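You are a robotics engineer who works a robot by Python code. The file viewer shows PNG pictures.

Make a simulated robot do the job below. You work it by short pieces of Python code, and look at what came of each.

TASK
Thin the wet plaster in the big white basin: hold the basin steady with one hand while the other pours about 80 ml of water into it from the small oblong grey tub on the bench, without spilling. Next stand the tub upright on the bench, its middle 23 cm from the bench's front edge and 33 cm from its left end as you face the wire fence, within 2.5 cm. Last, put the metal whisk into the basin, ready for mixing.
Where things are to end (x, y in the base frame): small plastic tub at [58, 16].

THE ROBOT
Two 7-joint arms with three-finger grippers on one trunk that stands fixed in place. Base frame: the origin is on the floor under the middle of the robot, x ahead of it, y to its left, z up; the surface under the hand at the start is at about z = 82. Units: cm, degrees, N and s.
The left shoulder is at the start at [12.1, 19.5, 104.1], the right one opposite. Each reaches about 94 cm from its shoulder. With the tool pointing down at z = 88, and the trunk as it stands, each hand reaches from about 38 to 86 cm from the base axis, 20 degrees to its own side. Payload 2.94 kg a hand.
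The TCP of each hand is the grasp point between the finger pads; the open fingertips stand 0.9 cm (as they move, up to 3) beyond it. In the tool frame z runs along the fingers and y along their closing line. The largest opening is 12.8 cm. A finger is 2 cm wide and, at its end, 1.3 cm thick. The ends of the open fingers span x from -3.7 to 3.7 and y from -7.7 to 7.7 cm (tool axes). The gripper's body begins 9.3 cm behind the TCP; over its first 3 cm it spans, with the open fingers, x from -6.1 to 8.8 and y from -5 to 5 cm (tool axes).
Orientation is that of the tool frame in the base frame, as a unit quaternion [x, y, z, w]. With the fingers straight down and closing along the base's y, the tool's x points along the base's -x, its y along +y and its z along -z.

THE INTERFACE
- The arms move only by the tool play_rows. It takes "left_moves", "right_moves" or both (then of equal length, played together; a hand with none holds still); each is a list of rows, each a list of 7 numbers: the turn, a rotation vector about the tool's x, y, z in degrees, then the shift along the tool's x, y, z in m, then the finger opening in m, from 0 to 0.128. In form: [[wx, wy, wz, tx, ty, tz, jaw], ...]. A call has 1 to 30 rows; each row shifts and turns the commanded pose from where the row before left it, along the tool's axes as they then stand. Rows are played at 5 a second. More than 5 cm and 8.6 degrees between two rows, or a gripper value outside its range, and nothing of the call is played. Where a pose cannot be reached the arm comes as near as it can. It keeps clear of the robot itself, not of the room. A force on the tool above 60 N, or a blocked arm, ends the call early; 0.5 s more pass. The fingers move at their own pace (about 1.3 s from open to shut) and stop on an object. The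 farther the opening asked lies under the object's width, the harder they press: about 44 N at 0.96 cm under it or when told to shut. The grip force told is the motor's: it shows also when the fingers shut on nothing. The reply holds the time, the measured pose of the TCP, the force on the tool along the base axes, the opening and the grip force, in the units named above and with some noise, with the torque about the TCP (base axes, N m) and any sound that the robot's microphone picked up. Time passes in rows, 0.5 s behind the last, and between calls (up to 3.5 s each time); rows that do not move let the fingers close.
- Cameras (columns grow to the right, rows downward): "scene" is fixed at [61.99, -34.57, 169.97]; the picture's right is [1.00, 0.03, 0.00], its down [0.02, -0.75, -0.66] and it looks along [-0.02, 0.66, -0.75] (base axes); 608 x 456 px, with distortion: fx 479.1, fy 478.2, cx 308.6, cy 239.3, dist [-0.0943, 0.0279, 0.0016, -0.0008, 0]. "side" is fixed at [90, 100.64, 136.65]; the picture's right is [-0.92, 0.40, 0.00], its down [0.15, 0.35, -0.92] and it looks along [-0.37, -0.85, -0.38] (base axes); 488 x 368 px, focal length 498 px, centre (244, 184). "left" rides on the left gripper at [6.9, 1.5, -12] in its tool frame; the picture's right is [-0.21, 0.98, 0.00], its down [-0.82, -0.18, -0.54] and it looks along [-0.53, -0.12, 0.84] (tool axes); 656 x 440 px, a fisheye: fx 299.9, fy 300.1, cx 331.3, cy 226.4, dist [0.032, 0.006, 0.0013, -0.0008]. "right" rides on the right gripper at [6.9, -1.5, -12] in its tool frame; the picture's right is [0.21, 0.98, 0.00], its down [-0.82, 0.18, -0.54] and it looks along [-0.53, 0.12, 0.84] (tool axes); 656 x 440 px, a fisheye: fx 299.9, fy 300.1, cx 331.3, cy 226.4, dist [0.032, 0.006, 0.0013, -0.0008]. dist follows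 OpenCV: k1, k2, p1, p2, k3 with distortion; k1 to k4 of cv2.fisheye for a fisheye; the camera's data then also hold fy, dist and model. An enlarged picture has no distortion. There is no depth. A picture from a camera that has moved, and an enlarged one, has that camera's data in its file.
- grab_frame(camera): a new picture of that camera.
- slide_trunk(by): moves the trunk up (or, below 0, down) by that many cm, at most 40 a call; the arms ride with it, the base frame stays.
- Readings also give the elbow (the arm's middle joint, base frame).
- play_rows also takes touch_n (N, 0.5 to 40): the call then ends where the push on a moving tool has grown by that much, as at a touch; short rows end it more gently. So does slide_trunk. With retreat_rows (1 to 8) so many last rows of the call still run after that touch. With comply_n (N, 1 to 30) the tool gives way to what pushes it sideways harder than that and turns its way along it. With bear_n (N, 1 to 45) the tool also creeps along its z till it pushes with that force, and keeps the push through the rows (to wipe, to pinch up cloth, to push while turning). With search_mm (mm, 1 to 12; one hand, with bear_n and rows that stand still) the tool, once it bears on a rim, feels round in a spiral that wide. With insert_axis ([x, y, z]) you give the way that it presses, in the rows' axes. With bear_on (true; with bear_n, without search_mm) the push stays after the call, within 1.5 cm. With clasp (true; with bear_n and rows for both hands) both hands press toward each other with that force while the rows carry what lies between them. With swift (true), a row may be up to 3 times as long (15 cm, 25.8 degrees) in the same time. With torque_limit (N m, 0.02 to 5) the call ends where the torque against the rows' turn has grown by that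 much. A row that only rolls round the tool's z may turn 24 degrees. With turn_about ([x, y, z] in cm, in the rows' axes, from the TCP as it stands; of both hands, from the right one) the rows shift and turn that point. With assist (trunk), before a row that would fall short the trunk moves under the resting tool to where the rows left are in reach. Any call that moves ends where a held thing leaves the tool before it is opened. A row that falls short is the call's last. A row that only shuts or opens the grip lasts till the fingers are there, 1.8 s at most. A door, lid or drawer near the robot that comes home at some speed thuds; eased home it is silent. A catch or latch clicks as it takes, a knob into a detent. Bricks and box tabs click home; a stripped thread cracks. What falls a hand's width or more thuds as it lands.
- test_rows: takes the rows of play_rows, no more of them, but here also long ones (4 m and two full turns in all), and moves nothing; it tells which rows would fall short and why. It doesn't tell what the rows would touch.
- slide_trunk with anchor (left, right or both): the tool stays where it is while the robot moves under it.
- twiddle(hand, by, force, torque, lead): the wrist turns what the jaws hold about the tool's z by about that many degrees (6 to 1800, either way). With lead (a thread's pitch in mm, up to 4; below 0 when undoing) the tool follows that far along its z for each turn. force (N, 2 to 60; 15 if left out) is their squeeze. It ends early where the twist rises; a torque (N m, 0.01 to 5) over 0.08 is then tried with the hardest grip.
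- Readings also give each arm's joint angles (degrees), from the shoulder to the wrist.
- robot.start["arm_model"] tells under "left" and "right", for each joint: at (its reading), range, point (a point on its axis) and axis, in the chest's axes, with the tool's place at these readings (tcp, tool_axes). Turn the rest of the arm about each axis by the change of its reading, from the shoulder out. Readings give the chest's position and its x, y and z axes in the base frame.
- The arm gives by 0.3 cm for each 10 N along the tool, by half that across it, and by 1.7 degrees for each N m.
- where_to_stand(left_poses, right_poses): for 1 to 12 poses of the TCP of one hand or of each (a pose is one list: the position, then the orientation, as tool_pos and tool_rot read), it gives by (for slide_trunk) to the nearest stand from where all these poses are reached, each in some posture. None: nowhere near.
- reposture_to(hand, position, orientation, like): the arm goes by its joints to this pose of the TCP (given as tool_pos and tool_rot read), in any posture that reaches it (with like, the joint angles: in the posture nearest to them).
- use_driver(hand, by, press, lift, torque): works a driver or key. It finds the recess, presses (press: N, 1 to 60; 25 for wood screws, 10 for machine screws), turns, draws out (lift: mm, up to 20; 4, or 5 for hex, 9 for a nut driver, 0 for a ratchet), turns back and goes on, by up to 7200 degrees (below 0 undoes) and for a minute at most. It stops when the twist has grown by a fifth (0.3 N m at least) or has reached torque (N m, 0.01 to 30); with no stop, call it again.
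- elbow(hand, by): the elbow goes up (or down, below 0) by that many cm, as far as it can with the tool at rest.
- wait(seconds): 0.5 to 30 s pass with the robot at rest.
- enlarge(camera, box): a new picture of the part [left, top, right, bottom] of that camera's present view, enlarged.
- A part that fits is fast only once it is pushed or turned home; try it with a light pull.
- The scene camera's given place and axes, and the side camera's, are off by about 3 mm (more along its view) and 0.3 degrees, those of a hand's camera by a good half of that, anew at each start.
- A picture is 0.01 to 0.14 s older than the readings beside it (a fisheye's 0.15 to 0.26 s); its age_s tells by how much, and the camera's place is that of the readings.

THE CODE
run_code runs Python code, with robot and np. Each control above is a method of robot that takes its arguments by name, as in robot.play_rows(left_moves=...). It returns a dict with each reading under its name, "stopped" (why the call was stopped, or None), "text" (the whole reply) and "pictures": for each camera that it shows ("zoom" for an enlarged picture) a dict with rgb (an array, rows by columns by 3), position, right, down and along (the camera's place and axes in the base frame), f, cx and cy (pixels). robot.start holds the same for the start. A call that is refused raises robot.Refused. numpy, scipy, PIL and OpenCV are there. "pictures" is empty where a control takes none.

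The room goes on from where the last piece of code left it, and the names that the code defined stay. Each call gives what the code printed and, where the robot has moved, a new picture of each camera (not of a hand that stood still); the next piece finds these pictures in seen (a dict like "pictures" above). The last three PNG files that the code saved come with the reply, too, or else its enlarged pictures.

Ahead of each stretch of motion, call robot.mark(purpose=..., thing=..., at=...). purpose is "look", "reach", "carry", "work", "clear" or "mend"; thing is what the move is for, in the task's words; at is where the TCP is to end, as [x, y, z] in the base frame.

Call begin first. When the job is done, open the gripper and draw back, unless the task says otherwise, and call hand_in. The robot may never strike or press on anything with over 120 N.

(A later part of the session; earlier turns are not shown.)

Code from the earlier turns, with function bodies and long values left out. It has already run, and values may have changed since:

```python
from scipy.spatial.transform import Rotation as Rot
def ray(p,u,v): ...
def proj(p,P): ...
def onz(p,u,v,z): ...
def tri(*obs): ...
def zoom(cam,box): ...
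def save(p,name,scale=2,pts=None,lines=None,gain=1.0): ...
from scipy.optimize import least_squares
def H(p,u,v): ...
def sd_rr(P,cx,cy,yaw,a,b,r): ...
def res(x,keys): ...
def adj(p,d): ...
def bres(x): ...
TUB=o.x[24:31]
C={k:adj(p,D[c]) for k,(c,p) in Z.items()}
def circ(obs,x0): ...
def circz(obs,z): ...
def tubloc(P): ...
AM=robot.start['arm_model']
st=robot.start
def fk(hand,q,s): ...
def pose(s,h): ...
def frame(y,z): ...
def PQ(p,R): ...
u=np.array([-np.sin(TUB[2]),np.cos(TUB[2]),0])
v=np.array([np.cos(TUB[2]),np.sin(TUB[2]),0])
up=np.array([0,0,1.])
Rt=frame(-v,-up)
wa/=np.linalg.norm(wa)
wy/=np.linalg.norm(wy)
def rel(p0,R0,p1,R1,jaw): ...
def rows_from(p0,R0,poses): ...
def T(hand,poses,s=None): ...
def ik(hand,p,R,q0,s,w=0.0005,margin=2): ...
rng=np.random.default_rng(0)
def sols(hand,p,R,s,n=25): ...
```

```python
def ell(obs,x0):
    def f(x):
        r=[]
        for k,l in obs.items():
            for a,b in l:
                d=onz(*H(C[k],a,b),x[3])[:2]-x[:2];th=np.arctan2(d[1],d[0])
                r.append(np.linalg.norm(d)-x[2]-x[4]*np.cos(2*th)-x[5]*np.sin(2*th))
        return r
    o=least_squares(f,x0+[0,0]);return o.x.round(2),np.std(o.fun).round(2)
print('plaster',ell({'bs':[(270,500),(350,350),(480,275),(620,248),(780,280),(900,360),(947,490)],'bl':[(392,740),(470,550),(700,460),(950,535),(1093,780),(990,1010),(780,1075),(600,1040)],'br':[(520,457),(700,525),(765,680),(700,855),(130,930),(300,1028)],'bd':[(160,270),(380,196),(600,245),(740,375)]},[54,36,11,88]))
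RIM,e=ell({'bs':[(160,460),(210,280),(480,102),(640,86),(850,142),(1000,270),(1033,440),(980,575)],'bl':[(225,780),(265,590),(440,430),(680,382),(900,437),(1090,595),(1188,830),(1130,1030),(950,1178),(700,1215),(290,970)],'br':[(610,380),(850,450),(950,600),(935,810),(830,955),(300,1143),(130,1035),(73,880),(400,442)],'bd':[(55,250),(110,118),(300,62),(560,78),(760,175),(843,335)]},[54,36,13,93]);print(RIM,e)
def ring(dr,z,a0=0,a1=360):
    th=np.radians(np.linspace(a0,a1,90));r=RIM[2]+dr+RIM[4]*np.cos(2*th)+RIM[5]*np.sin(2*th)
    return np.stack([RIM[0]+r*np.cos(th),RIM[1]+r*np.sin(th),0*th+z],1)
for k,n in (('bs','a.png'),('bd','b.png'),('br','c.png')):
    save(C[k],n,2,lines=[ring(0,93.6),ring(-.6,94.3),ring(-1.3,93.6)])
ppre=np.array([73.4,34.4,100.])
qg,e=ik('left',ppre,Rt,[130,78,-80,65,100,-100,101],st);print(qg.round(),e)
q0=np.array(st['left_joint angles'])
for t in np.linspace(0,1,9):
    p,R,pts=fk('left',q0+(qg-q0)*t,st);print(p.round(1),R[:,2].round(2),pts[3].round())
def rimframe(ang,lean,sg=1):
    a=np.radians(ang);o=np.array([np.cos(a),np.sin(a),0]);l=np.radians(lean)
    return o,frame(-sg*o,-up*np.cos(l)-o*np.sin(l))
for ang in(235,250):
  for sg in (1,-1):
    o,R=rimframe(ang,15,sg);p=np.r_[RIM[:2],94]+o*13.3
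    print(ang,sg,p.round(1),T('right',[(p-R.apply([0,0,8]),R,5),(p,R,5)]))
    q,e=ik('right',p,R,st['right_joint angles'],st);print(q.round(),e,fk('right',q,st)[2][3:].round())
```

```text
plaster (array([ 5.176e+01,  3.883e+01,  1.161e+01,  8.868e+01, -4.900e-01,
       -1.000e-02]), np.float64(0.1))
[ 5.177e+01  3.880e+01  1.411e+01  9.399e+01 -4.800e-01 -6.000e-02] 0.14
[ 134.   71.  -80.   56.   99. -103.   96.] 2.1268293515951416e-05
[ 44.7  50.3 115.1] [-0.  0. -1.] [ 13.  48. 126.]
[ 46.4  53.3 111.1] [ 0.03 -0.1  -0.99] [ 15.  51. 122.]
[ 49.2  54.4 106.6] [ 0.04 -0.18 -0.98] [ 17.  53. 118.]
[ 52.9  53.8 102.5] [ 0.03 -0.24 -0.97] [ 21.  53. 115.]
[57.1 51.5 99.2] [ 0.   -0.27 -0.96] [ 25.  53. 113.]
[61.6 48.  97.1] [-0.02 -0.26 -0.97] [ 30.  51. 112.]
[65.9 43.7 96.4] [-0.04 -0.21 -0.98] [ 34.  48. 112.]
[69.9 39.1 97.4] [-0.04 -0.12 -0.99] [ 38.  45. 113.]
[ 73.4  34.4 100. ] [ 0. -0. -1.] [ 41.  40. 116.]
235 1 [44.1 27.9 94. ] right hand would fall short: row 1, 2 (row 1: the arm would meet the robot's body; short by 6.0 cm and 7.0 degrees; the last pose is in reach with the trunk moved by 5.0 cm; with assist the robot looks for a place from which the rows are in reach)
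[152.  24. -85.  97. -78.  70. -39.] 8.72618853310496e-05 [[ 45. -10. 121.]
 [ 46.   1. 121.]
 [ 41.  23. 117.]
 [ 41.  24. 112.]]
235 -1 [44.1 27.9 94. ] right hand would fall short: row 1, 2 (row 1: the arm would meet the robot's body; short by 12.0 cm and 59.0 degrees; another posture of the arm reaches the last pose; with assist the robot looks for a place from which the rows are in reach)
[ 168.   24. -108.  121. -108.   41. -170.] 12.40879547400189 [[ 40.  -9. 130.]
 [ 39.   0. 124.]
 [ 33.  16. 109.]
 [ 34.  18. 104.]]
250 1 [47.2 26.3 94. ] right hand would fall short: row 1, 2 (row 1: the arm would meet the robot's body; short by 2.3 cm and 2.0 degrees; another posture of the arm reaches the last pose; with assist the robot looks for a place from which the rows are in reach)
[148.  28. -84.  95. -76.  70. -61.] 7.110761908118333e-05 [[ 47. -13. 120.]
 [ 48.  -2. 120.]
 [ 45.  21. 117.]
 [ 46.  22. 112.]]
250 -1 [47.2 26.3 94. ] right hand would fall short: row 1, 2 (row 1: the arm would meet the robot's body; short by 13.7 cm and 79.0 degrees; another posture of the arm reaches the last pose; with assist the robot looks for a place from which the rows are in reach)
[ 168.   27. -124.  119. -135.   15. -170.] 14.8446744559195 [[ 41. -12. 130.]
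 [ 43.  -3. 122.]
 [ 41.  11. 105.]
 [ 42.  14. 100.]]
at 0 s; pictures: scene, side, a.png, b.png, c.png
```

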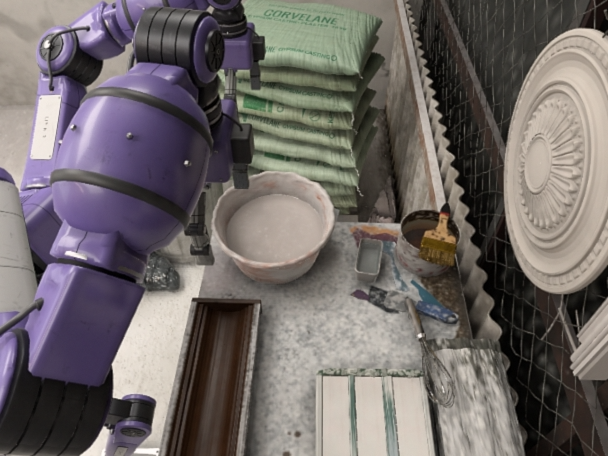

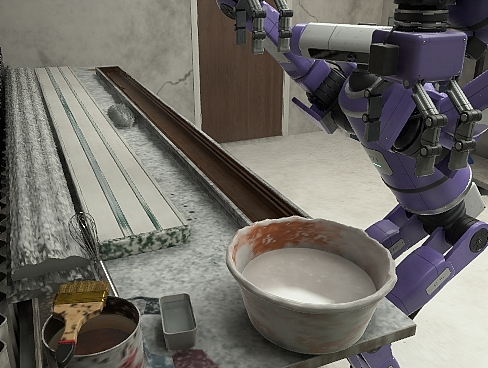

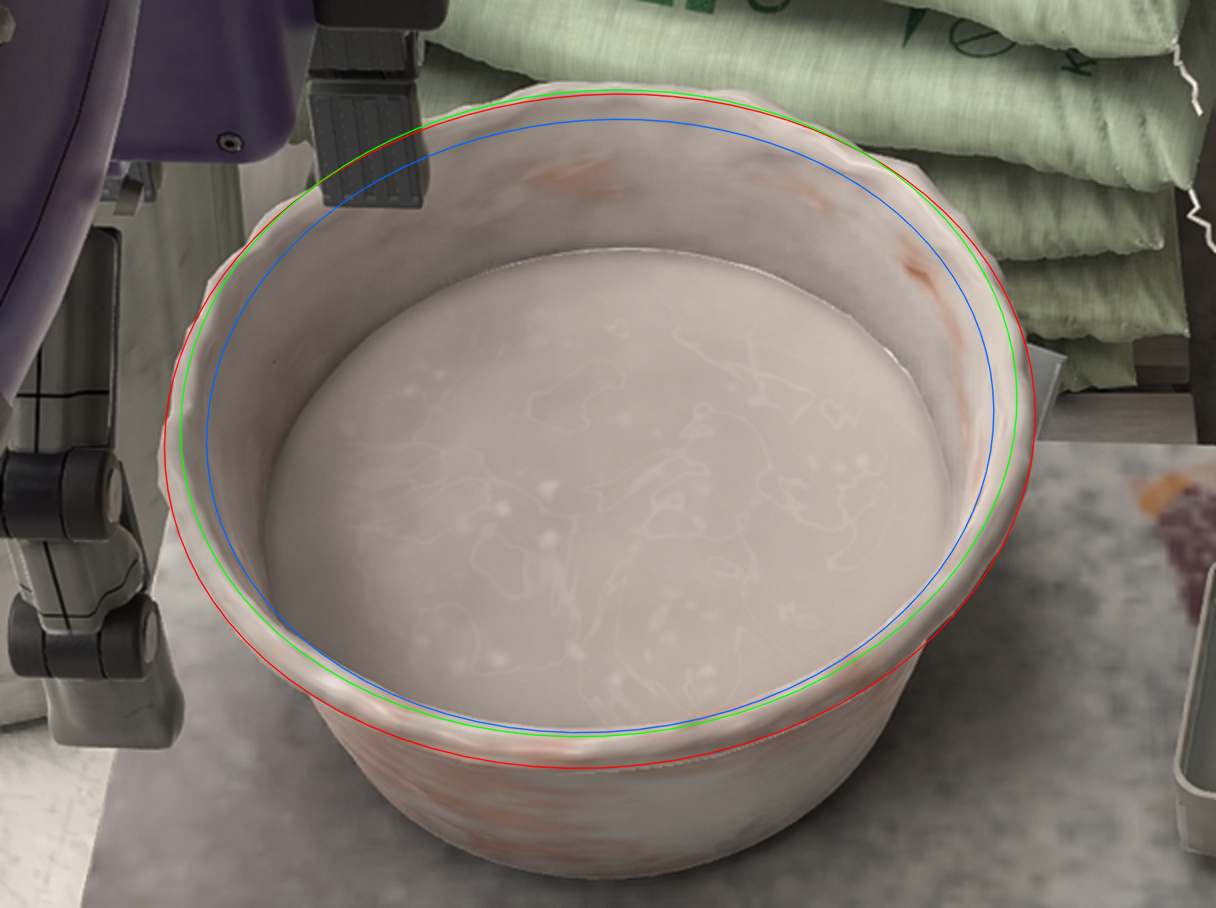

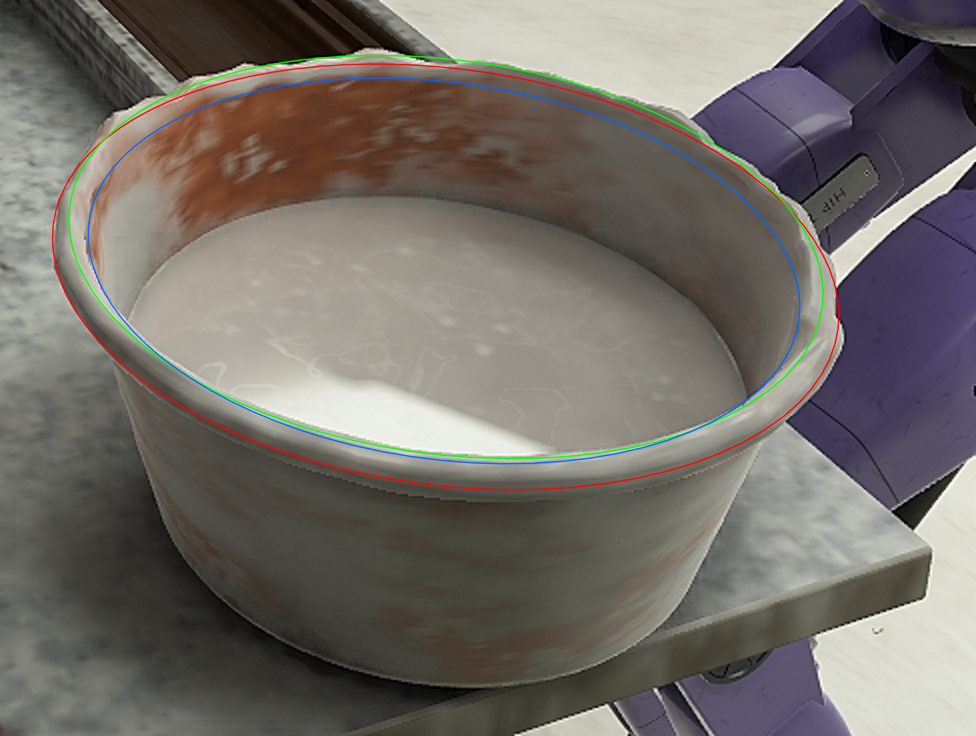

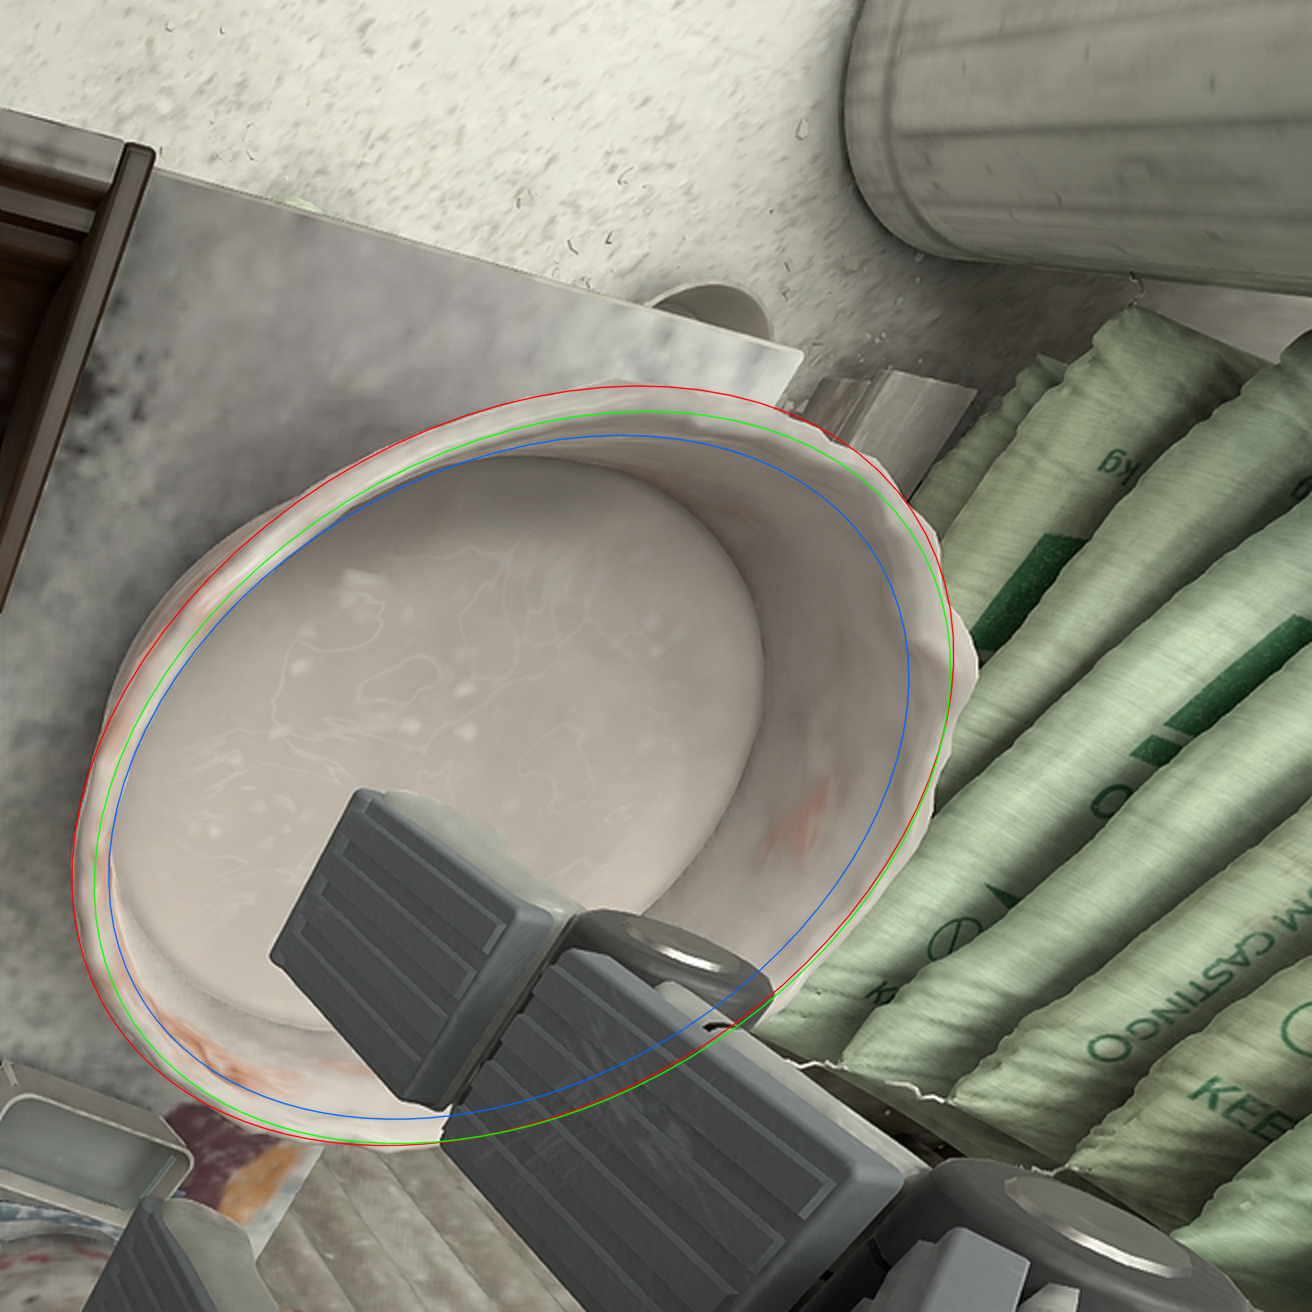

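```python
def rimpt(ang,dr,z):
    th=np.radians(ang);r=RIM[2]+dr+RIM[4]*np.cos(2*th)+RIM[5]*np.sin(2*th)
    return np.array([RIM[0]+r*np.cos(th),RIM[1]+r*np.sin(th),z])
for ang in(250,260,270,280):
  for lean in (10,20,30):
    o,R=rimframe(ang,lean,1);p=rimpt(ang,-.7,94)
    print(ang,lean,p.round(1),T('right',[(p-R.apply([0,0,8]),R,5),(p,R,5)])[:220])
for lean in (15,20,25,30,35):
    n=np.cross(wy,wa); n=n*np.sign(-n[2])
    zz=n*np.cos(np.radians(lean))-wy*np.sin(np.radians(lean))
    R=frame(np.cross(zz,wa),zz)
    q,e=ik('left',np.array([82.3,18,85])-zz*2,R,qg,st);print(lean,q.round(),round(e,2))
```

```text
250 10 [47.1 25.9 94. ] right hand would fall short: row 1, 2 (row 1: the arm would meet the robot's body; short by 5.7 cm and 5.0 degrees; another posture of the arm reaches the last pose; with assist the robot looks for a place from which the
250 20 [47.1 25.9 94. ] right hand would fall short: row 2 (row 2: the arm would meet the robot's body; short by 4.5 cm and 0.0 degrees; another posture of the arm reaches the last pose; with assist the robot looks for a place from which the ro
250 30 [47.1 25.9 94. ] every row is in reach
260 10 [49.4 25.2 94. ] right hand would fall short: row 1, 2 (row 1: the arm would meet the robot's body; short by 5.7 cm and 3.0 degrees; the last pose is in reach with the trunk moved by 5.0 cm; with assist the robot looks for a place from w
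260 20 [49.4 25.2 94. ] right hand would fall short: row 2 (row 2: the arm would meet the robot's body; short by 2.5 cm and 0.0 degrees; another posture of the arm reaches the last pose; with assist the robot looks for a place from which the ro
260 30 [49.4 25.2 94. ] every row is in reach
270 10 [51.8 24.9 94. ] right hand would fall short: row 1, 2 (row 1: the arm would meet the robot's body; short by 6.2 cm and 3.0 degrees; another posture of the arm reaches the last pose; with assist the robot looks for a place from which the
270 20 [51.8 24.9 94. ] right hand would fall short: row 2 (row 2: the arm would meet the robot's body; short by 3.3 cm and 0.0 degrees; another posture of the arm reaches the last pose; with assist the robot looks for a place from which the ro
270 30 [51.8 24.9 94. ] every row is in reach
280 10 [54.2 25.1 94. ] right hand would fall short: row 1, 2 (row 1: the arm would meet the robot's body; short by 8.3 cm and 4.0 degrees; another posture of the arm reaches the last pose; with assist the robot looks for a place from which the
280 20 [54.2 25.1 94. ] right hand would fall short: row 2 (row 2: the arm would meet the robot's body; short by 8.0 cm and 0.0 degrees; another posture of the arm reaches the last pose; with assist the robot looks for a place from which the ro
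280 30 [54.2 25.1 94. ] right hand would fall short: row 1, 2 (row 1: the arm would meet the robot's body; short by 9.3 cm and 10.0 degrees; another posture of the arm reaches the last pose; with assist the robot looks for a place from which th
15 [120.  63. -76.  66.  96. -70. 129.] 0.0
20 [119.  66. -76.  73.  91. -66. 135.] 0.0
25 [117.  68. -75.  80.  85. -62. 140.] 0.0
30 [115.  70. -74.  85.  78. -59. 147.] 0.0
35 [112.  71. -71.  90.  69. -57. 153.] 0.0
at 0 s; pictures: scene, side
```

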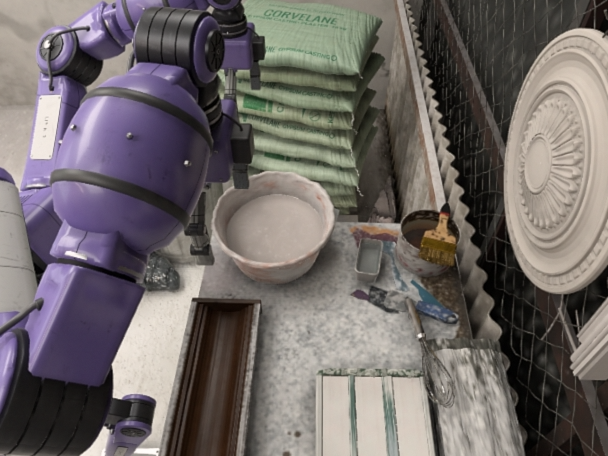

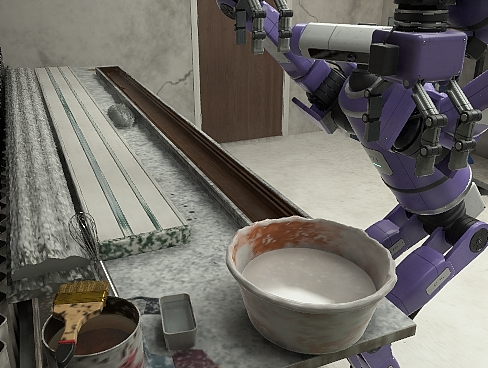

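```python
tips=np.array([[sx*3.7,sy*7.7,1] for sx in(-1,1) for sy in (-1,1)])
for pp in ([71,35.5,106],[72.5,34.8,104]):
    qg,e=ik('left',np.array(pp,float),Rt,[138,76,-88,62,105,-102,98],st);print(pp,qg.round(),e)
    for t in np.linspace(0,1,9):
        p,R,pts=fk('left',q0+(qg-q0)*t,st);print('  ',p.round(1),(p+tips@R.T)[:,2].min().round(1))
q=qg
for p,R in [([73.4,34.4,85.5],Rt),([73,34.4,100],Rt),([54,35,100],Rt)]+[([54,36,99.5],Rt*Rot.from_rotvec([0,np.radians(a),0])) for a in (20,40,65)]+[([58.3,15.8,100],Rt),([58.3,15.8,85.5],Rt)]:
    q,e=ik('left',np.array(p,float),R,q,st);print(p,R.as_matrix()[:,2].round(2),q.round(),round(e,2),fk('left',q,st)[2][[3,5]].round().tolist())
```

```text
[71, 35.5, 106] [ 144.   74.  -88.   56.  103. -107.   95.] 1.3281382067991279e-05
   [ 44.7  50.3 115.1] 114.1
   [ 46.   53.2 111.3] 109.5
   [ 48.5  54.3 107.2] 104.5
   [ 52.   53.5 103.6] 100.4
   [ 56.1  51.2 100.9] 97.6
   [60.4 47.7 99.6] 96.8
   [ 64.5  43.7 100. ] 97.8
   [ 68.1  39.5 102.1] 100.6
   [ 71.   35.5 106. ] 105.0
[72.5, 34.8, 104] [ 142.   71.  -88.   54.  103. -105.   94.] 1.7473946102200808e-05
   [ 44.7  50.3 115.1] 114.1
   [ 46.2  53.3 111.1] 109.2
   [ 48.9  54.4 106.7] 104.0
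   [ 52.6  53.6 102.7] 99.5
   [56.9 51.1 99.8] 96.5
   [61.3 47.5 98.2] 95.3
   [65.6 43.3 98.4] 96.1
   [ 69.4  38.9 100.3] 98.7
   [ 72.5  34.8 104. ] 103.0
[73.4, 34.4, 85.5] [-0.  0. -1.] [125.  73. -90.  65. 103. -85.  99.] 0.0 [[41.0, 42.0, 112.0], [73.0, 34.0, 109.0]]
[73, 34.4, 100] [-0.  0. -1.] [ 137.   72.  -85.   58.  102. -101.   96.] 0.0 [[41.0, 40.0, 117.0], [73.0, 34.0, 124.0]]
[54, 35, 100] [-0.  0. -1.] [ 139.  102.  -83.  106.  109. -101.  116.] 0.0 [[26.0, 52.0, 116.0], [54.0, 35.0, 124.0]]
[54, 36, 99.5] [-0.06 -0.34 -0.94] [135. 106. -86.  96. 125. -95. 103.] 0.0 [[23.0, 53.0, 116.0], [55.0, 44.0, 122.0]]
[54, 36, 99.5] [-0.11 -0.63 -0.77] [130. 107. -89.  86. 144. -94.  91.] 0.0 [[23.0, 53.0, 115.0], [57.0, 51.0, 118.0]]
[54, 36, 99.5] [-0.15 -0.89 -0.42] [  68.  100.  -30.   75.  162. -100.   86.] 0.0 [[24.0, 54.0, 109.0], [58.0, 57.0, 110.0]]
[58.3, 15.8, 100] [-0.  0. -1.] [ 118.   70.  -49.  102.  101. -113.  143.] 0.0 [[41.0, 42.0, 110.0], [58.0, 16.0, 124.0]]
[58.3, 15.8, 85.5] [-0.  0. -1.] [103.  71. -53. 109.  90. -99. 142.] 0.0 [[40.0, 44.0, 104.0], [58.0, 16.0, 109.0]]
at 0 s; pictures: none, as the robot has not moved
```

```python
pp=np.array([71,35.3,107.])
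qg,e=ik('left',pp,Rt,[142,75,-90,58,105,-106,96],st);print(qg.round(),e)
robot.mark(purpose='reach',thing='small oblong grey tub',at=[73.4,34.4,85.6])
s=robot.reposture_to(hand='left',position=pp.tolist(),orientation=Rt.as_quat().tolist(),like=qg.tolist())
print(s['text'])
```

```text
[ 145.   73.  -89.   55.  104. -107.   95.] 7.184495444054358e-06
Traceback (most recent call last):
  File "code15", line 5, in <module>
    s=robot.reposture_to(hand='left',position=pp.tolist(),orientation=Rt.as_quat().tolist(),like=qg.tolist())
Refused: it found no way there; nothing moved
at 0 s; pictures: scene, side
```

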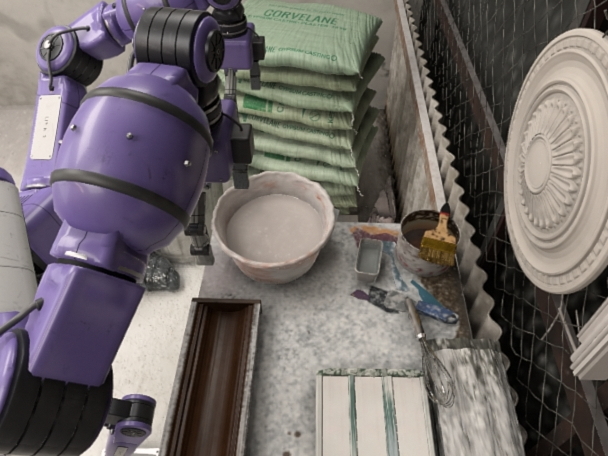

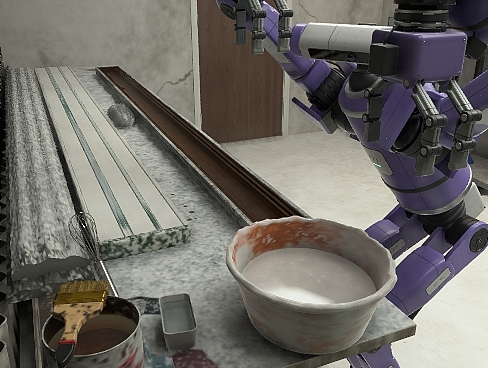

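```python
s=st
from scipy.spatial.transform import Slerp
path=[]
for t in np.linspace(0,1,9)[1:]:
    p,R,pts=fk('left',q0+(qg-q0)*t,st);path.append((p,Rot.from_matrix(R),7.5))
print('jointlike',T('left',path[:-1]+[([73.4,34.4,98],Rt,7.5),([73.4,34.4,85.6],Rt,7.5)]))
def yawR(a): return Rot.from_rotvec([0,0,np.radians(a)])*Rot.from_quat([0,1,0,0])
for nm,mid in {'down':[([46,50,102],yawR(20),10),([60,42,101],yawR(60),8)],'in':[([48,38,104],yawR(30),10),([60,34,101],yawR(60),8)],'out':[([50,60,102],yawR(30),10),([64,50,100],yawR(60),8)],'direct':[([60,42,102],yawR(50),8)]}.items():
    print(nm,T('left',mid+[([72.5,34.4,97],Rt,7.5),([73.4,34.4,85.6],Rt,7.5)]))
```

```text
jointlike left hand would fall short: row 8, 9 (row 8: joint 2 at its end (1 is at the shoulder); short by 5.1 cm and 7.0 degrees; the last pose is in reach with the trunk moved by 5.0 cm; with assist the robot looks for a place from which the rows are in reach)
down left hand would fall short: row 3, 4 (row 3: joint 2 at its end (1 is at the shoulder); short by 1.5 cm and 2.0 degrees; the last pose is in reach with the trunk moved by 5.0 cm; with assist the robot looks for a place from which the rows are in reach)
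in left hand would fall short: row 3, 4 (row 3: joint 2 at its end (1 is at the shoulder); short by 1.5 cm and 2.0 degrees; the last pose is in reach with the trunk moved by 5.0 cm; with assist the robot looks for a place from which the rows are in reach)
out left hand would fall short: row 3, 4 (row 3: joint 2 at its end (1 is at the shoulder); short by 2.2 cm and 2.0 degrees; the last pose is in reach with the trunk moved by 5.0 cm; with assist the robot looks for a place from which the rows are in reach)
direct left hand would fall short: row 2, 3 (row 2: joint 2 at its end (1 is at the shoulder); short by 1.6 cm and 3.0 degrees; the last pose is in reach with the trunk moved by 5.0 cm; with assist the robot looks for a place from which the rows are in reach)
at 0 s; pictures: scene, side
```

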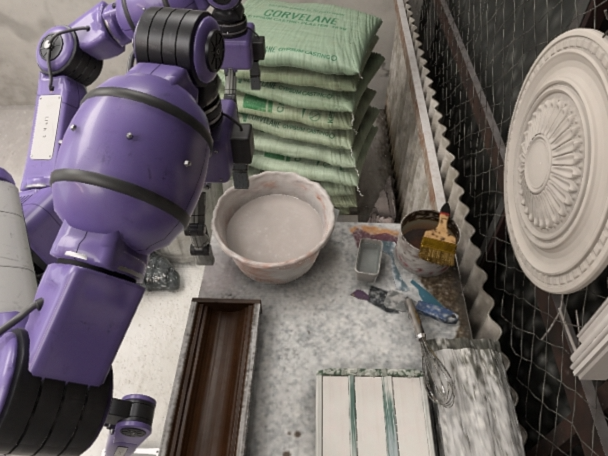

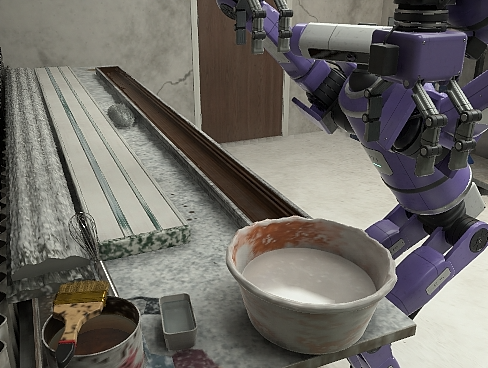

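```python
for pp in ([60,38,106],[63,36,104],[66,35,103],[68,34.5,102],[70,34,101]):
  for seed in ([120,85,-60,90,100,-108,105],[140,85,-90,90,110,-100,105],[155,85,-115,90,125,-95,105]):
    qg,e=ik('left',np.array(pp,float),Rt,seed,st)
    P=[fk('left',q0+(qg-q0)*t,st) for t in np.linspace(0,1,21)]
    print(pp,qg.round(),round(e,2),'sink',round(pp[2]-min(p[0][2] for p in P),1),'tips',round(min((p[0]+tips@p[1].T)[:,2].min() for p in P),1),P[-1][2][3].round())
```

```text
[60, 38, 106] [ 131.   92.  -67.   85.  103. -113.  107.] 0.0 sink 2.0 tips 102.3 [ 31.  49. 116.]
[60, 38, 106] [ 146.   93.  -87.   85.  107. -108.  105.] 0.0 sink 3.0 tips 100.8 [ 30.  49. 119.]
[60, 38, 106] [ 165.   92. -112.   85.  112. -102.  103.] 0.0 sink 4.7 tips 98.7 [ 29.  48. 122.]
[63, 36, 104] [ 124.   86.  -60.   82.   99. -113.  108.] 0.0 sink 1.6 tips 100.8 [ 34.  47. 114.]
[63, 36, 104] [ 145.   89.  -89.   82.  107. -104.  106.] 0.0 sink 2.9 tips 98.9 [ 32.  47. 119.]
[63, 36, 104] [ 162.   87. -114.   82.  114.  -97.  103.] 0.0 sink 4.7 tips 96.7 [ 31.  46. 122.]
[66, 35, 103] [ 125.   81.  -61.   76.   96. -112.  106.] 0.0 sink 1.8 tips 99.4 [ 37.  46. 114.]
[66, 35, 103] [ 143.   84.  -90.   76.  106. -103.  104.] 0.0 sink 3.3 tips 97.4 [ 35.  45. 119.]
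[66, 35, 103] [ 159.   82. -115.   76.  115.  -95.  101.] 0.0 sink 5.2 tips 95.0 [ 34.  44. 123.]
[68, 34.5, 102] [ 125.   78.  -62.   72.   95. -111.  104.] 0.0 sink 1.9 tips 98.3 [ 38.  44. 114.]
[68, 34.5, 102] [ 142.   81.  -90.   72.  106. -101.  103.] 0.0 sink 3.4 tips 96.2 [ 36.  44. 118.]
[68, 34.5, 102] [ 157.   79. -115.   72.  116.  -93.   99.] 0.0 sink 5.4 tips 93.7 [ 35.  43. 122.]
[70, 34, 101] [ 125.   75.  -63.   67.   93. -110.  102.] 0.0 sink 2.0 tips 97.1 [ 40.  43. 113.]
[70, 34, 101] [ 141.   77.  -91.   67.  106. -100.  101.] 0.0 sink 3.6 tips 95.0 [ 38.  43. 118.]
[70, 34, 101] [ 155.   76. -115.   67.  117.  -92.   98.] 0.0 sink 5.7 tips 92.4 [ 37.  41. 122.]
at 0 s; pictures: none, as the robot has not moved
```

```python
pp=np.array([67,35,103.5])
qg,e=ik('left',pp,Rt,[134,81,-76,74,101,-107,104],st)
P=[fk('left',q0+(qg-q0)*t,st) for t in np.linspace(0,1,21)]
tipmin=min((p[0]+tips@p[1].T)[:,2].min() for p in P)
print(qg.round(),e,pp[2]-min(p[0][2] for p in P),tipmin)
assert tipmin>97.5
robot.mark(purpose='reach',thing='small oblong grey tub',at=[73.4,34.4,85.6])
s=robot.reposture_to(hand='left',position=pp.tolist(),orientation=Rt.as_quat().tolist(),like=qg.tolist())
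print(s['text'])
```

```text
[ 135.   81.  -76.   73.  101. -108.  104.] 1.5537931779432681e-06 2.9548660904508637 98.43346359561058
Traceback (most recent call last):
  File "code18", line 9, in <module>
    s=robot.reposture_to(hand='left',position=pp.tolist(),orientation=Rt.as_quat().tolist(),like=qg.tolist())
Refused: it found no way there; nothing moved
at 0 s; pictures: scene, side
```

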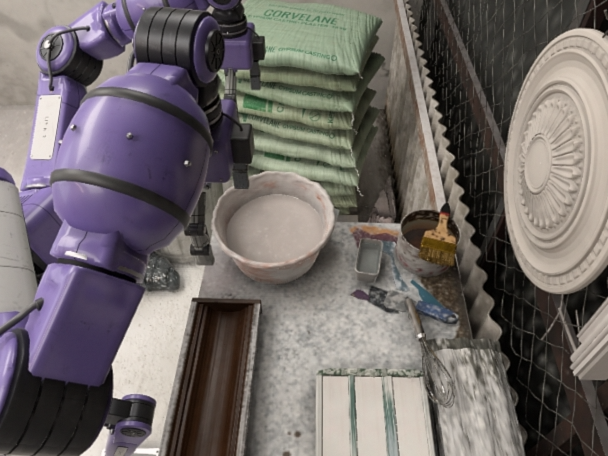

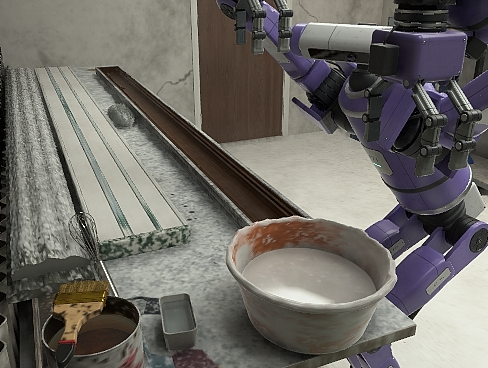

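```python
s=st
R0=Rot.from_quat([0,1,0,0])
base=[([60,-10,105],R0,8)]
for tgt in ([67,-35,103.5],[73.4,-34.4,85.6],[78,-30,88],[60,-40,103],[55,-45,103],[50,-50,105],[45,-50,112]):
    print(tgt,T('right',base+[(tgt,R0,8)])[:260])
for tgt in ([78,28,88],[75,20,88],[70,0,90],[60,-5,100]):
    print(tgt,robot.where_to_stand(left_poses=[PQ(tgt,R0)])['text'],T('left',[([55,30,105],R0,8),(tgt,R0,8)])[:260])
```

```text
[67, -35, 103.5] every row is in reach
[73.4, -34.4, 85.6] right hand would fall short: row 2 (row 2: the arm would meet the robot's body; short by 13.2 cm and 0.0 degrees; another posture of the arm reaches the last pose; with assist the robot looks for a place from which the rows are in reach)
[78, -30, 88] right hand would fall short: row 2 (row 2: the arm would meet the robot's body; short by 14.8 cm and 0.0 degrees; another posture of the arm reaches the last pose; with assist the robot looks for a place from which the rows are in reach)
[60, -40, 103] every row is in reach
[55, -45, 103] every row is in reach
[50, -50, 105] every row is in reach
[45, -50, 112] right hand would fall short: row 2 (row 2: joint 1, 6 at its end (1 is at the shoulder); short by 12.2 cm and 0.0 degrees; another posture of the arm reaches the last pose; with assist the robot looks for a place from which the rows are in reach)
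[78, 28, 88] by: None left hand would fall short: row 2 (row 2: joint 2 at its end (1 is at the shoulder); short by 9.5 cm and 0.0 degrees; no clear posture reaches the last pose from here; it does with the tool turned by [0.0, -30.0, 0.0] degrees about the base axes; with assist t
[75, 20, 88] by: 10.0 left hand would fall short: row 2 (row 2: joint 2 at its end (1 is at the shoulder); short by 9.5 cm and 0.0 degrees; the last pose is in reach with the trunk moved by 10.0 cm; with assist the robot looks for a place from which the rows are in reach)
[70, 0, 90] by: 20.0 left hand would fall short: row 2 (row 2: joint 2 at its end (1 is at the shoulder); short by 19.3 cm and 0.0 degrees; the last pose is in reach with the trunk moved by 15.0 cm; with assist the robot looks for a place from which the rows are in reach)
[60, -5, 100] by: 20.0 left hand would fall short: row 2 (row 2: the arm would meet the other arm; short by 22.6 cm and 0.0 degrees; the last pose is in reach with the trunk moved by 20.0 cm; with assist the robot looks for a place from which the rows are in reach)
at 0 s; pictures: scene, side
```

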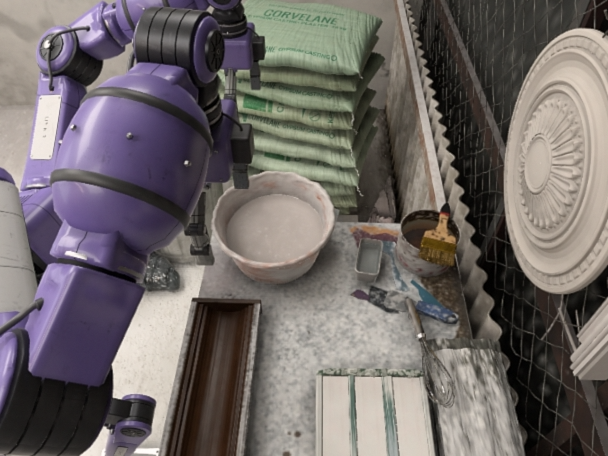

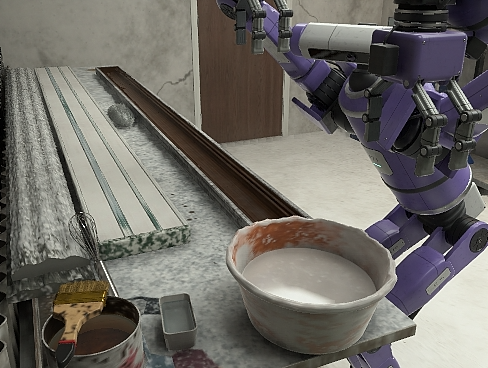

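```python
def whiskframe(lean):
    n=np.cross(wy,wa); n=n*np.sign(-n[2])
    zz=n*np.cos(np.radians(lean))-wy*np.sin(np.radians(lean))
    return frame(np.cross(zz,wa),zz)
Ry=lambda a:Rot.from_rotvec([0,np.radians(a),0]);Rz=lambda a:Rot.from_rotvec([0,0,np.radians(a)])
LP={'tub':PQ([73.4,34.4,85.6],Rt),'lift':PQ([71.5,34.4,99.5],Rt),'over':PQ([55,37,100],Rt),'pour':PQ([55,37,99.5],Rz(30)*Rt*Ry(62)),'place':PQ([58.3,15.8,85.6],Rt),'placeup':PQ([60,20,100],Rt),'whisk':PQ([81.5,18.5,87],whiskframe(22)),'whiskup':PQ([76,22,100],whiskframe(22))}
for k,p in LP.items(): print(k,robot.where_to_stand(left_poses=[p])['text'])
print('all',robot.where_to_stand(left_poses=list(LP.values()))['text'])
for lean in (15,30):
    o,R=rimframe(255,lean,1);p=rimpt(255,-.7,94)
    print(lean,robot.where_to_stand(right_poses=[PQ(p,R)])['text'],robot.where_to_stand(left_poses=list(LP.values()),right_poses=[PQ(p,R)])['text'])
print(T('left',[([60,38,102],Rt,8),([60,20,100],Rt,8),([58.3,15.8,85.6],Rt,8)]))
print(T('left',[([60,38,102],Rt,8),([73.4,34.4,100],Rt,8)]))
print(T('left',[([60,38,102],Rt,8),([81.5,18.5,87],whiskframe(22),8)]))
```

```text
tub by: -10.0
lift by: 20.0
over by: 0.0
pour by: 0.0
place by: 0.0
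placeup by: 0.0
whisk by: 0.0
whiskup by: 0.0
all by: None
15 by: 0.0 by: None
30 by: 0.0 by: None
every row is in reach
left hand would fall short: row 2 (row 2: joint 2 at its end (1 is at the shoulder); short by 2.9 cm and 0.0 degrees; the last pose is in reach with the trunk moved by 15.0 cm; with assist the robot looks for a place from which the rows are in reach)
left hand would fall short: row 2 (row 2: joint 2 at its end (1 is at the shoulder); short by 6.9 cm and 7.0 degrees; another posture of the arm reaches the last pose; with assist the robot looks for a place from which the rows are in reach)
at 0 s; pictures: scene, side
```

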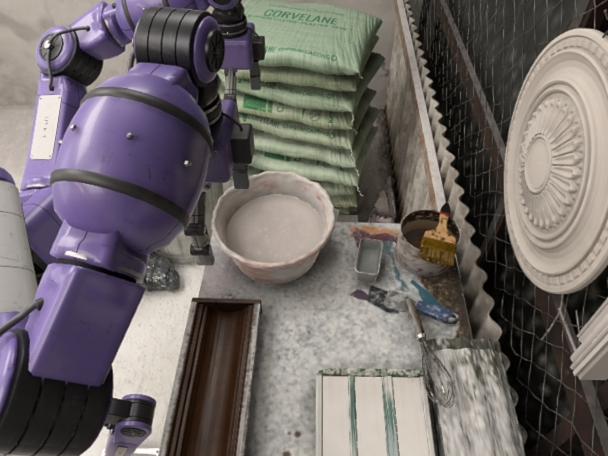

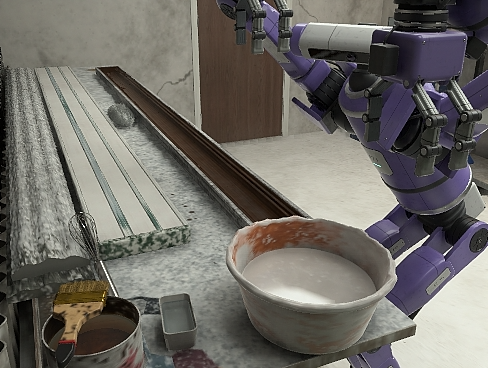

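```python
W=lambda ks,r=None: robot.where_to_stand(left_poses=[LP[k] for k in ks],**({'right_poses':r} if r else {}))['text']
for ks in (['tub','lift'],['tub','lift','over'],['tub','lift','pour'],['tub','lift','place'],['lift','whisk'],['lift','whiskup'],['tub','whisk'],['tub','whisk','whiskup','over','pour','place']):
    print(ks,W(ks))
for lean in (15,30):
    o,R=rimframe(255,lean,1);p=rimpt(255,-.7,94)
    print(lean,W(['lift'],[PQ(p,R)]),W(['tub'],[PQ(p,R)]))
for z in (86,92,99):
  for x in (70,72,74,76,78,80):
    t=T('left',[([60,38,102],Rt,8),([x,34.4,z],Rt,8)]);print(x,z,t[t.find('short by'):t.find('; with assist')] if 'short' in t else 'ok')
```

```text
['tub', 'lift'] by: None
['tub', 'lift', 'over'] by: None
['tub', 'lift', 'pour'] by: None
['tub', 'lift', 'place'] by: None
['lift', 'whisk'] by: 20.0
['lift', 'whiskup'] by: 20.0
['tub', 'whisk'] by: 10.0
['tub', 'whisk', 'whiskup', 'over', 'pour', 'place'] by: 10.0
15 by: 20.0 by: 10.0
30 by: 20.0 by: 10.0
70 86 ok
72 86 ok
74 86 short by 2.9 cm and 0.0 degrees; the last pose is in reach with the trunk moved by 5.0 cm
76 86 short by 5.5 cm and 0.0 degrees; the last pose is in reach with the trunk moved by 10.0 cm
78 86 short by 7.9 cm and 0.0 degrees; no clear posture reaches the last pose from here; it does with the tool turned by [-2.0, -15.0, 0.0] degrees about the base axes
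80 86 short by 10.4 cm and 0.0 degrees; no clear posture reaches the last pose from here; it does with the tool turned by [-5.0, -30.0, 0.0] degrees about the base axes
70 92 ok
72 92 ok
74 92 short by 2.7 cm and 0.0 degrees; the last pose is in reach with the trunk moved by 10.0 cm
76 92 short by 5.3 cm and 0.0 degrees; the last pose is in reach with the trunk moved by 15.0 cm
78 92 short by 7.3 cm and 0.0 degrees; no clear posture reaches the last pose from here; it does with the tool turned by [-5.0, -30.0, 0.0] degrees about the base axes
80 92 short by 9.6 cm and 0.0 degrees; no clear posture reaches the last pose from here; it does with the tool turned by [-5.0, -30.0, 0.0] degrees about the base axes
70 99 ok
72 99 short by 1.2 cm and 0.0 degrees; the last pose is in reach with the trunk moved by 15.0 cm
74 99 short by 3.4 cm and 0.0 degrees; the last pose is in reach with the trunk moved by 15.0 cm
76 99 short by 5.6 cm and 0.0 degrees; the last pose is in reach with the trunk moved by 20.0 cm
78 99 short by 7.6 cm and 0.0 degrees; no clear posture reaches the last pose from here; it does with the tool turned by [-5.0, -30.0, 0.0] degrees about the base axes
80 99 short by 9.6 cm and 0.0 degrees; no clear posture reaches the last pose from here; it does with the tool turned by [-5.0, -30.0, 0.0] degrees about the base axes
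at 0 s; pictures: scene, side
```

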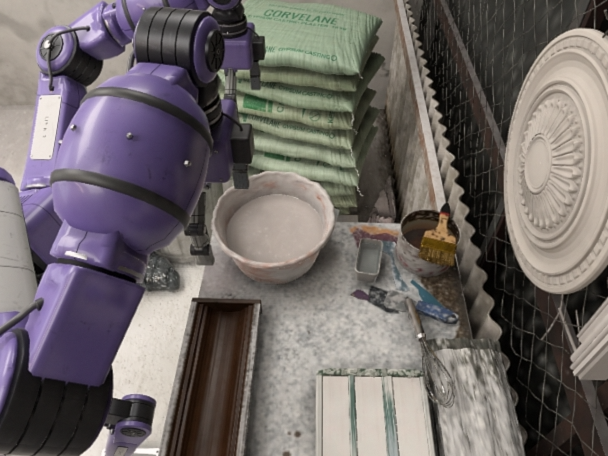

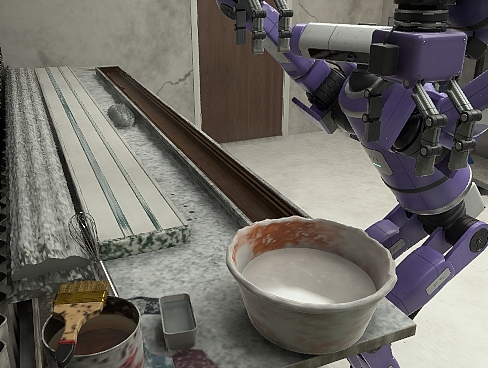

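```python
for dz in (0,8,10,13,16):
    s2=dict(st);s2['chest position']=np.array(st['chest position'])+[0,0,dz]
    out=[]
    for z in (85.6,92,99):
        for x in np.arange(69,84,.5):
            q,e=ik('left',np.array([x,34.4,z]),Rt,[-45,140,80,55,105,-85,95],s2,margin=2)
            if e>.05:break
            qq=q
        out.append((z,x-.5,qq.round().tolist()))
    print(dz,out)
for z in (70,74,78,82,86):
    for x in (73,74,75):
        t=T('left',[([60,38,z+8],Rt,8),([x,34.4,z],Rt,8)]);print(x,z,t[t.find('(row'):t.find('; with assist')] if 'short' in t else 'ok')
```

```text
0 [(85.6, np.float64(71.0), [-51.0, 145.0, 83.0, 59.0, 107.0, -84.0, 96.0]), (92, np.float64(71.0), [-46.0, 145.0, 85.0, 57.0, 107.0, -91.0, 96.0]), (99, np.float64(70.0), [-38.0, 145.0, 82.0, 54.0, 109.0, -98.0, 95.0])]
8 [(85.6, np.float64(70.0), [-62.0, 145.0, 89.0, 63.0, 102.0, -77.0, 99.0]), (92, np.float64(71.0), [-56.0, 145.0, 90.0, 60.0, 103.0, -84.0, 97.0]), (99, np.float64(71.0), [-45.0, 145.0, 82.0, 57.0, 109.0, -89.0, 95.0])]
10 [(85.6, np.float64(69.5), [-62.0, 145.0, 85.0, 64.0, 104.0, -73.0, 99.0]), (92, np.float64(70.5), [-53.0, 145.0, 80.0, 61.0, 109.0, -79.0, 97.0]), (99, np.float64(71.0), [-47.0, 145.0, 81.0, 58.0, 109.0, -86.0, 96.0])]
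13 [(85.6, np.float64(68.5), [-47.0, 145.0, 81.0, 58.0, 109.0, -86.0, 96.0]), (92, np.float64(70.0), [-55.0, 145.0, 79.0, 63.0, 108.0, -75.0, 98.0]), (99, np.float64(71.0), [-50.0, 145.0, 82.0, 59.0, 108.0, -84.0, 96.0])]
16 [(85.6, np.float64(68.5), [-50.0, 145.0, 82.0, 59.0, 108.0, -84.0, 96.0]), (92, np.float64(69.5), [-59.0, 145.0, 80.0, 64.0, 107.0, -72.0, 99.0]), (99, np.float64(70.5), [-52.0, 145.0, 80.0, 61.0, 109.0, -80.0, 97.0])]
73 70 (row 2: joint 1, 2 at its end (1 is at the shoulder); short by 3.9 cm and 0.0 degrees; another posture of the arm reaches the last pose
74 70 (row 2: joint 1, 2 at its end (1 is at the shoulder); short by 4.9 cm and 0.0 degrees; another posture of the arm reaches the last pose
75 70 (row 2: joint 2 at its end (1 is at the shoulder); short by 6.0 cm and 0.0 degrees; another posture of the arm reaches the last pose
73 74 (row 2: joint 2 at its end (1 is at the shoulder); short by 2.9 cm and 0.0 degrees; another posture of the arm reaches the last pose
74 74 (row 2: joint 2 at its end (1 is at the shoulder); short by 3.8 cm and 0.0 degrees; another posture of the arm reaches the last pose
75 74 (row 2: joint 2 at its end (1 is at the shoulder); short by 4.9 cm and 0.0 degrees; another posture of the arm reaches the last pose
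73 78 (row 2: joint 2 at its end (1 is at the shoulder); short by 2.0 cm and 0.0 degrees; another posture of the arm reaches the last pose
74 78 (row 2: joint 2 at its end (1 is at the shoulder); short by 3.0 cm and 0.0 degrees; another posture of the arm reaches the last pose
75 78 (row 2: joint 2 at its end (1 is at the shoulder); short by 4.0 cm and 0.0 degrees; another posture of the arm reaches the last pose
73 82 (row 2: joint 2 at its end (1 is at the shoulder); short by 1.5 cm and 0.0 degrees; another posture of the arm reaches the last pose
74 82 (row 2: joint 2 at its end (1 is at the shoulder); short by 2.6 cm and 0.0 degrees; another posture of the arm reaches the last pose
75 82 (row 2: joint 2 at its end (1 is at the shoulder); short by 3.6 cm and 0.0 degrees; the last pose is in reach with the trunk moved by 5.0 cm
73 86 (row 2: joint 2 at its end (1 is at the shoulder); short by 1.3 cm and 0.0 degrees; the last pose is in reach with the trunk moved by -5.0 cm
74 86 (row 2: joint 2 at its end (1 is at the shoulder); short by 2.4 cm and 0.0 degrees; the last pose is in reach with the trunk moved by 5.0 cm
75 86 (row 2: joint 2 at its end (1 is at the shoulder); short by 3.3 cm and 0.0 degrees; the last pose is in reach with the trunk moved by 5.0 cm
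at 0 s; pictures: scene, side
```

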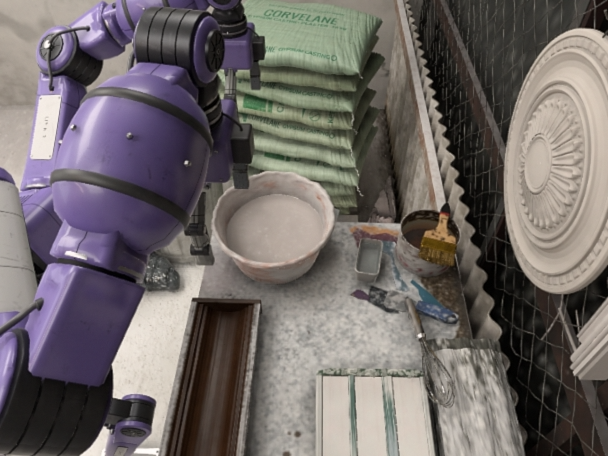

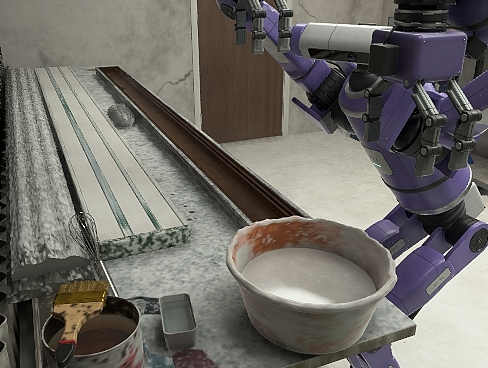

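```python
l=np.radians(7.5);Rg=frame(-v,-up*np.cos(l)+v*np.sin(l))
tubc=np.array([TUB[0],TUB[1],TUB[6]])
pg=tubc+Rg.apply([0,0,0.0])+u*0.2
def tubpose(lip,yaw,tilt,end=1,pg_=None,Rg_=None):
    pg_=pg if pg_ is None else pg_;Rg_=Rg if Rg_ is None else Rg_
    Q=Rz(yaw)*Rot.from_rotvec(-end*v*np.radians(tilt))
    return np.array(lip,float)+Q.apply(pg_-(tubc+end*u*5.0)),Q*Rg_
reach=[([62,41,104],Rz(-25)*Rg,9),([72.4,34.8,96],Rg,7.5),(pg,Rg,7.5),(pg+[-.3,0,7],Rg,5),([70.5,35,100],Rg,5)]
print(T('left',reach))
print('margin',T('left',reach[:2]+[(pg+[1,0,-.5],Rg,7.5)]))
for end,yaws in ((1,(0,15,30,45)),(-1,(-50,-80))):
  for yaw in yaws:
    P=[(*tubpose([54,39,z],yaw,t,end),5) for t,z in ((0,100),(20,97),(45,95),(70,95),(0,100))]
    P+=[([58.3,18,100],Rz(yaw)*Rg,5),([58.3,15.8,86],Rz(yaw)*Rg,5)]
    print(end,yaw,T('left',reach+P)[:230])
```

```text
every row is in reach
margin every row is in reach
1 0 left hand would fall short: row 9, 10, 11 (row 9: joint 5 at its end (1 is at the shoulder); short by 1.1 cm and 13.0 degrees; another posture of the arm reaches the last pose; with assist the robot looks for a place from which th
1 15 left hand would fall short: row 11, 12 (row 11: the arm would meet the other arm; short by 1.5 cm and 0.0 degrees; another posture of the arm reaches the last pose; with assist the robot looks for a place from which the rows are i
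1 30 left hand would fall short: row 11, 12 (row 11: the arm would meet the other arm; short by 2.0 cm and 0.0 degrees; another posture of the arm reaches the last pose; with assist the robot looks for a place from which the rows are i
1 45 left hand would fall short: row 11, 12 (row 11: the arm would meet the other arm; short by 2.0 cm and 0.0 degrees; another posture of the arm reaches the last pose; with assist the robot looks for a place from which the rows are i
-1 -50 every row is in reach
-1 -80 every row is in reach
at 0 s; pictures: scene, side
```

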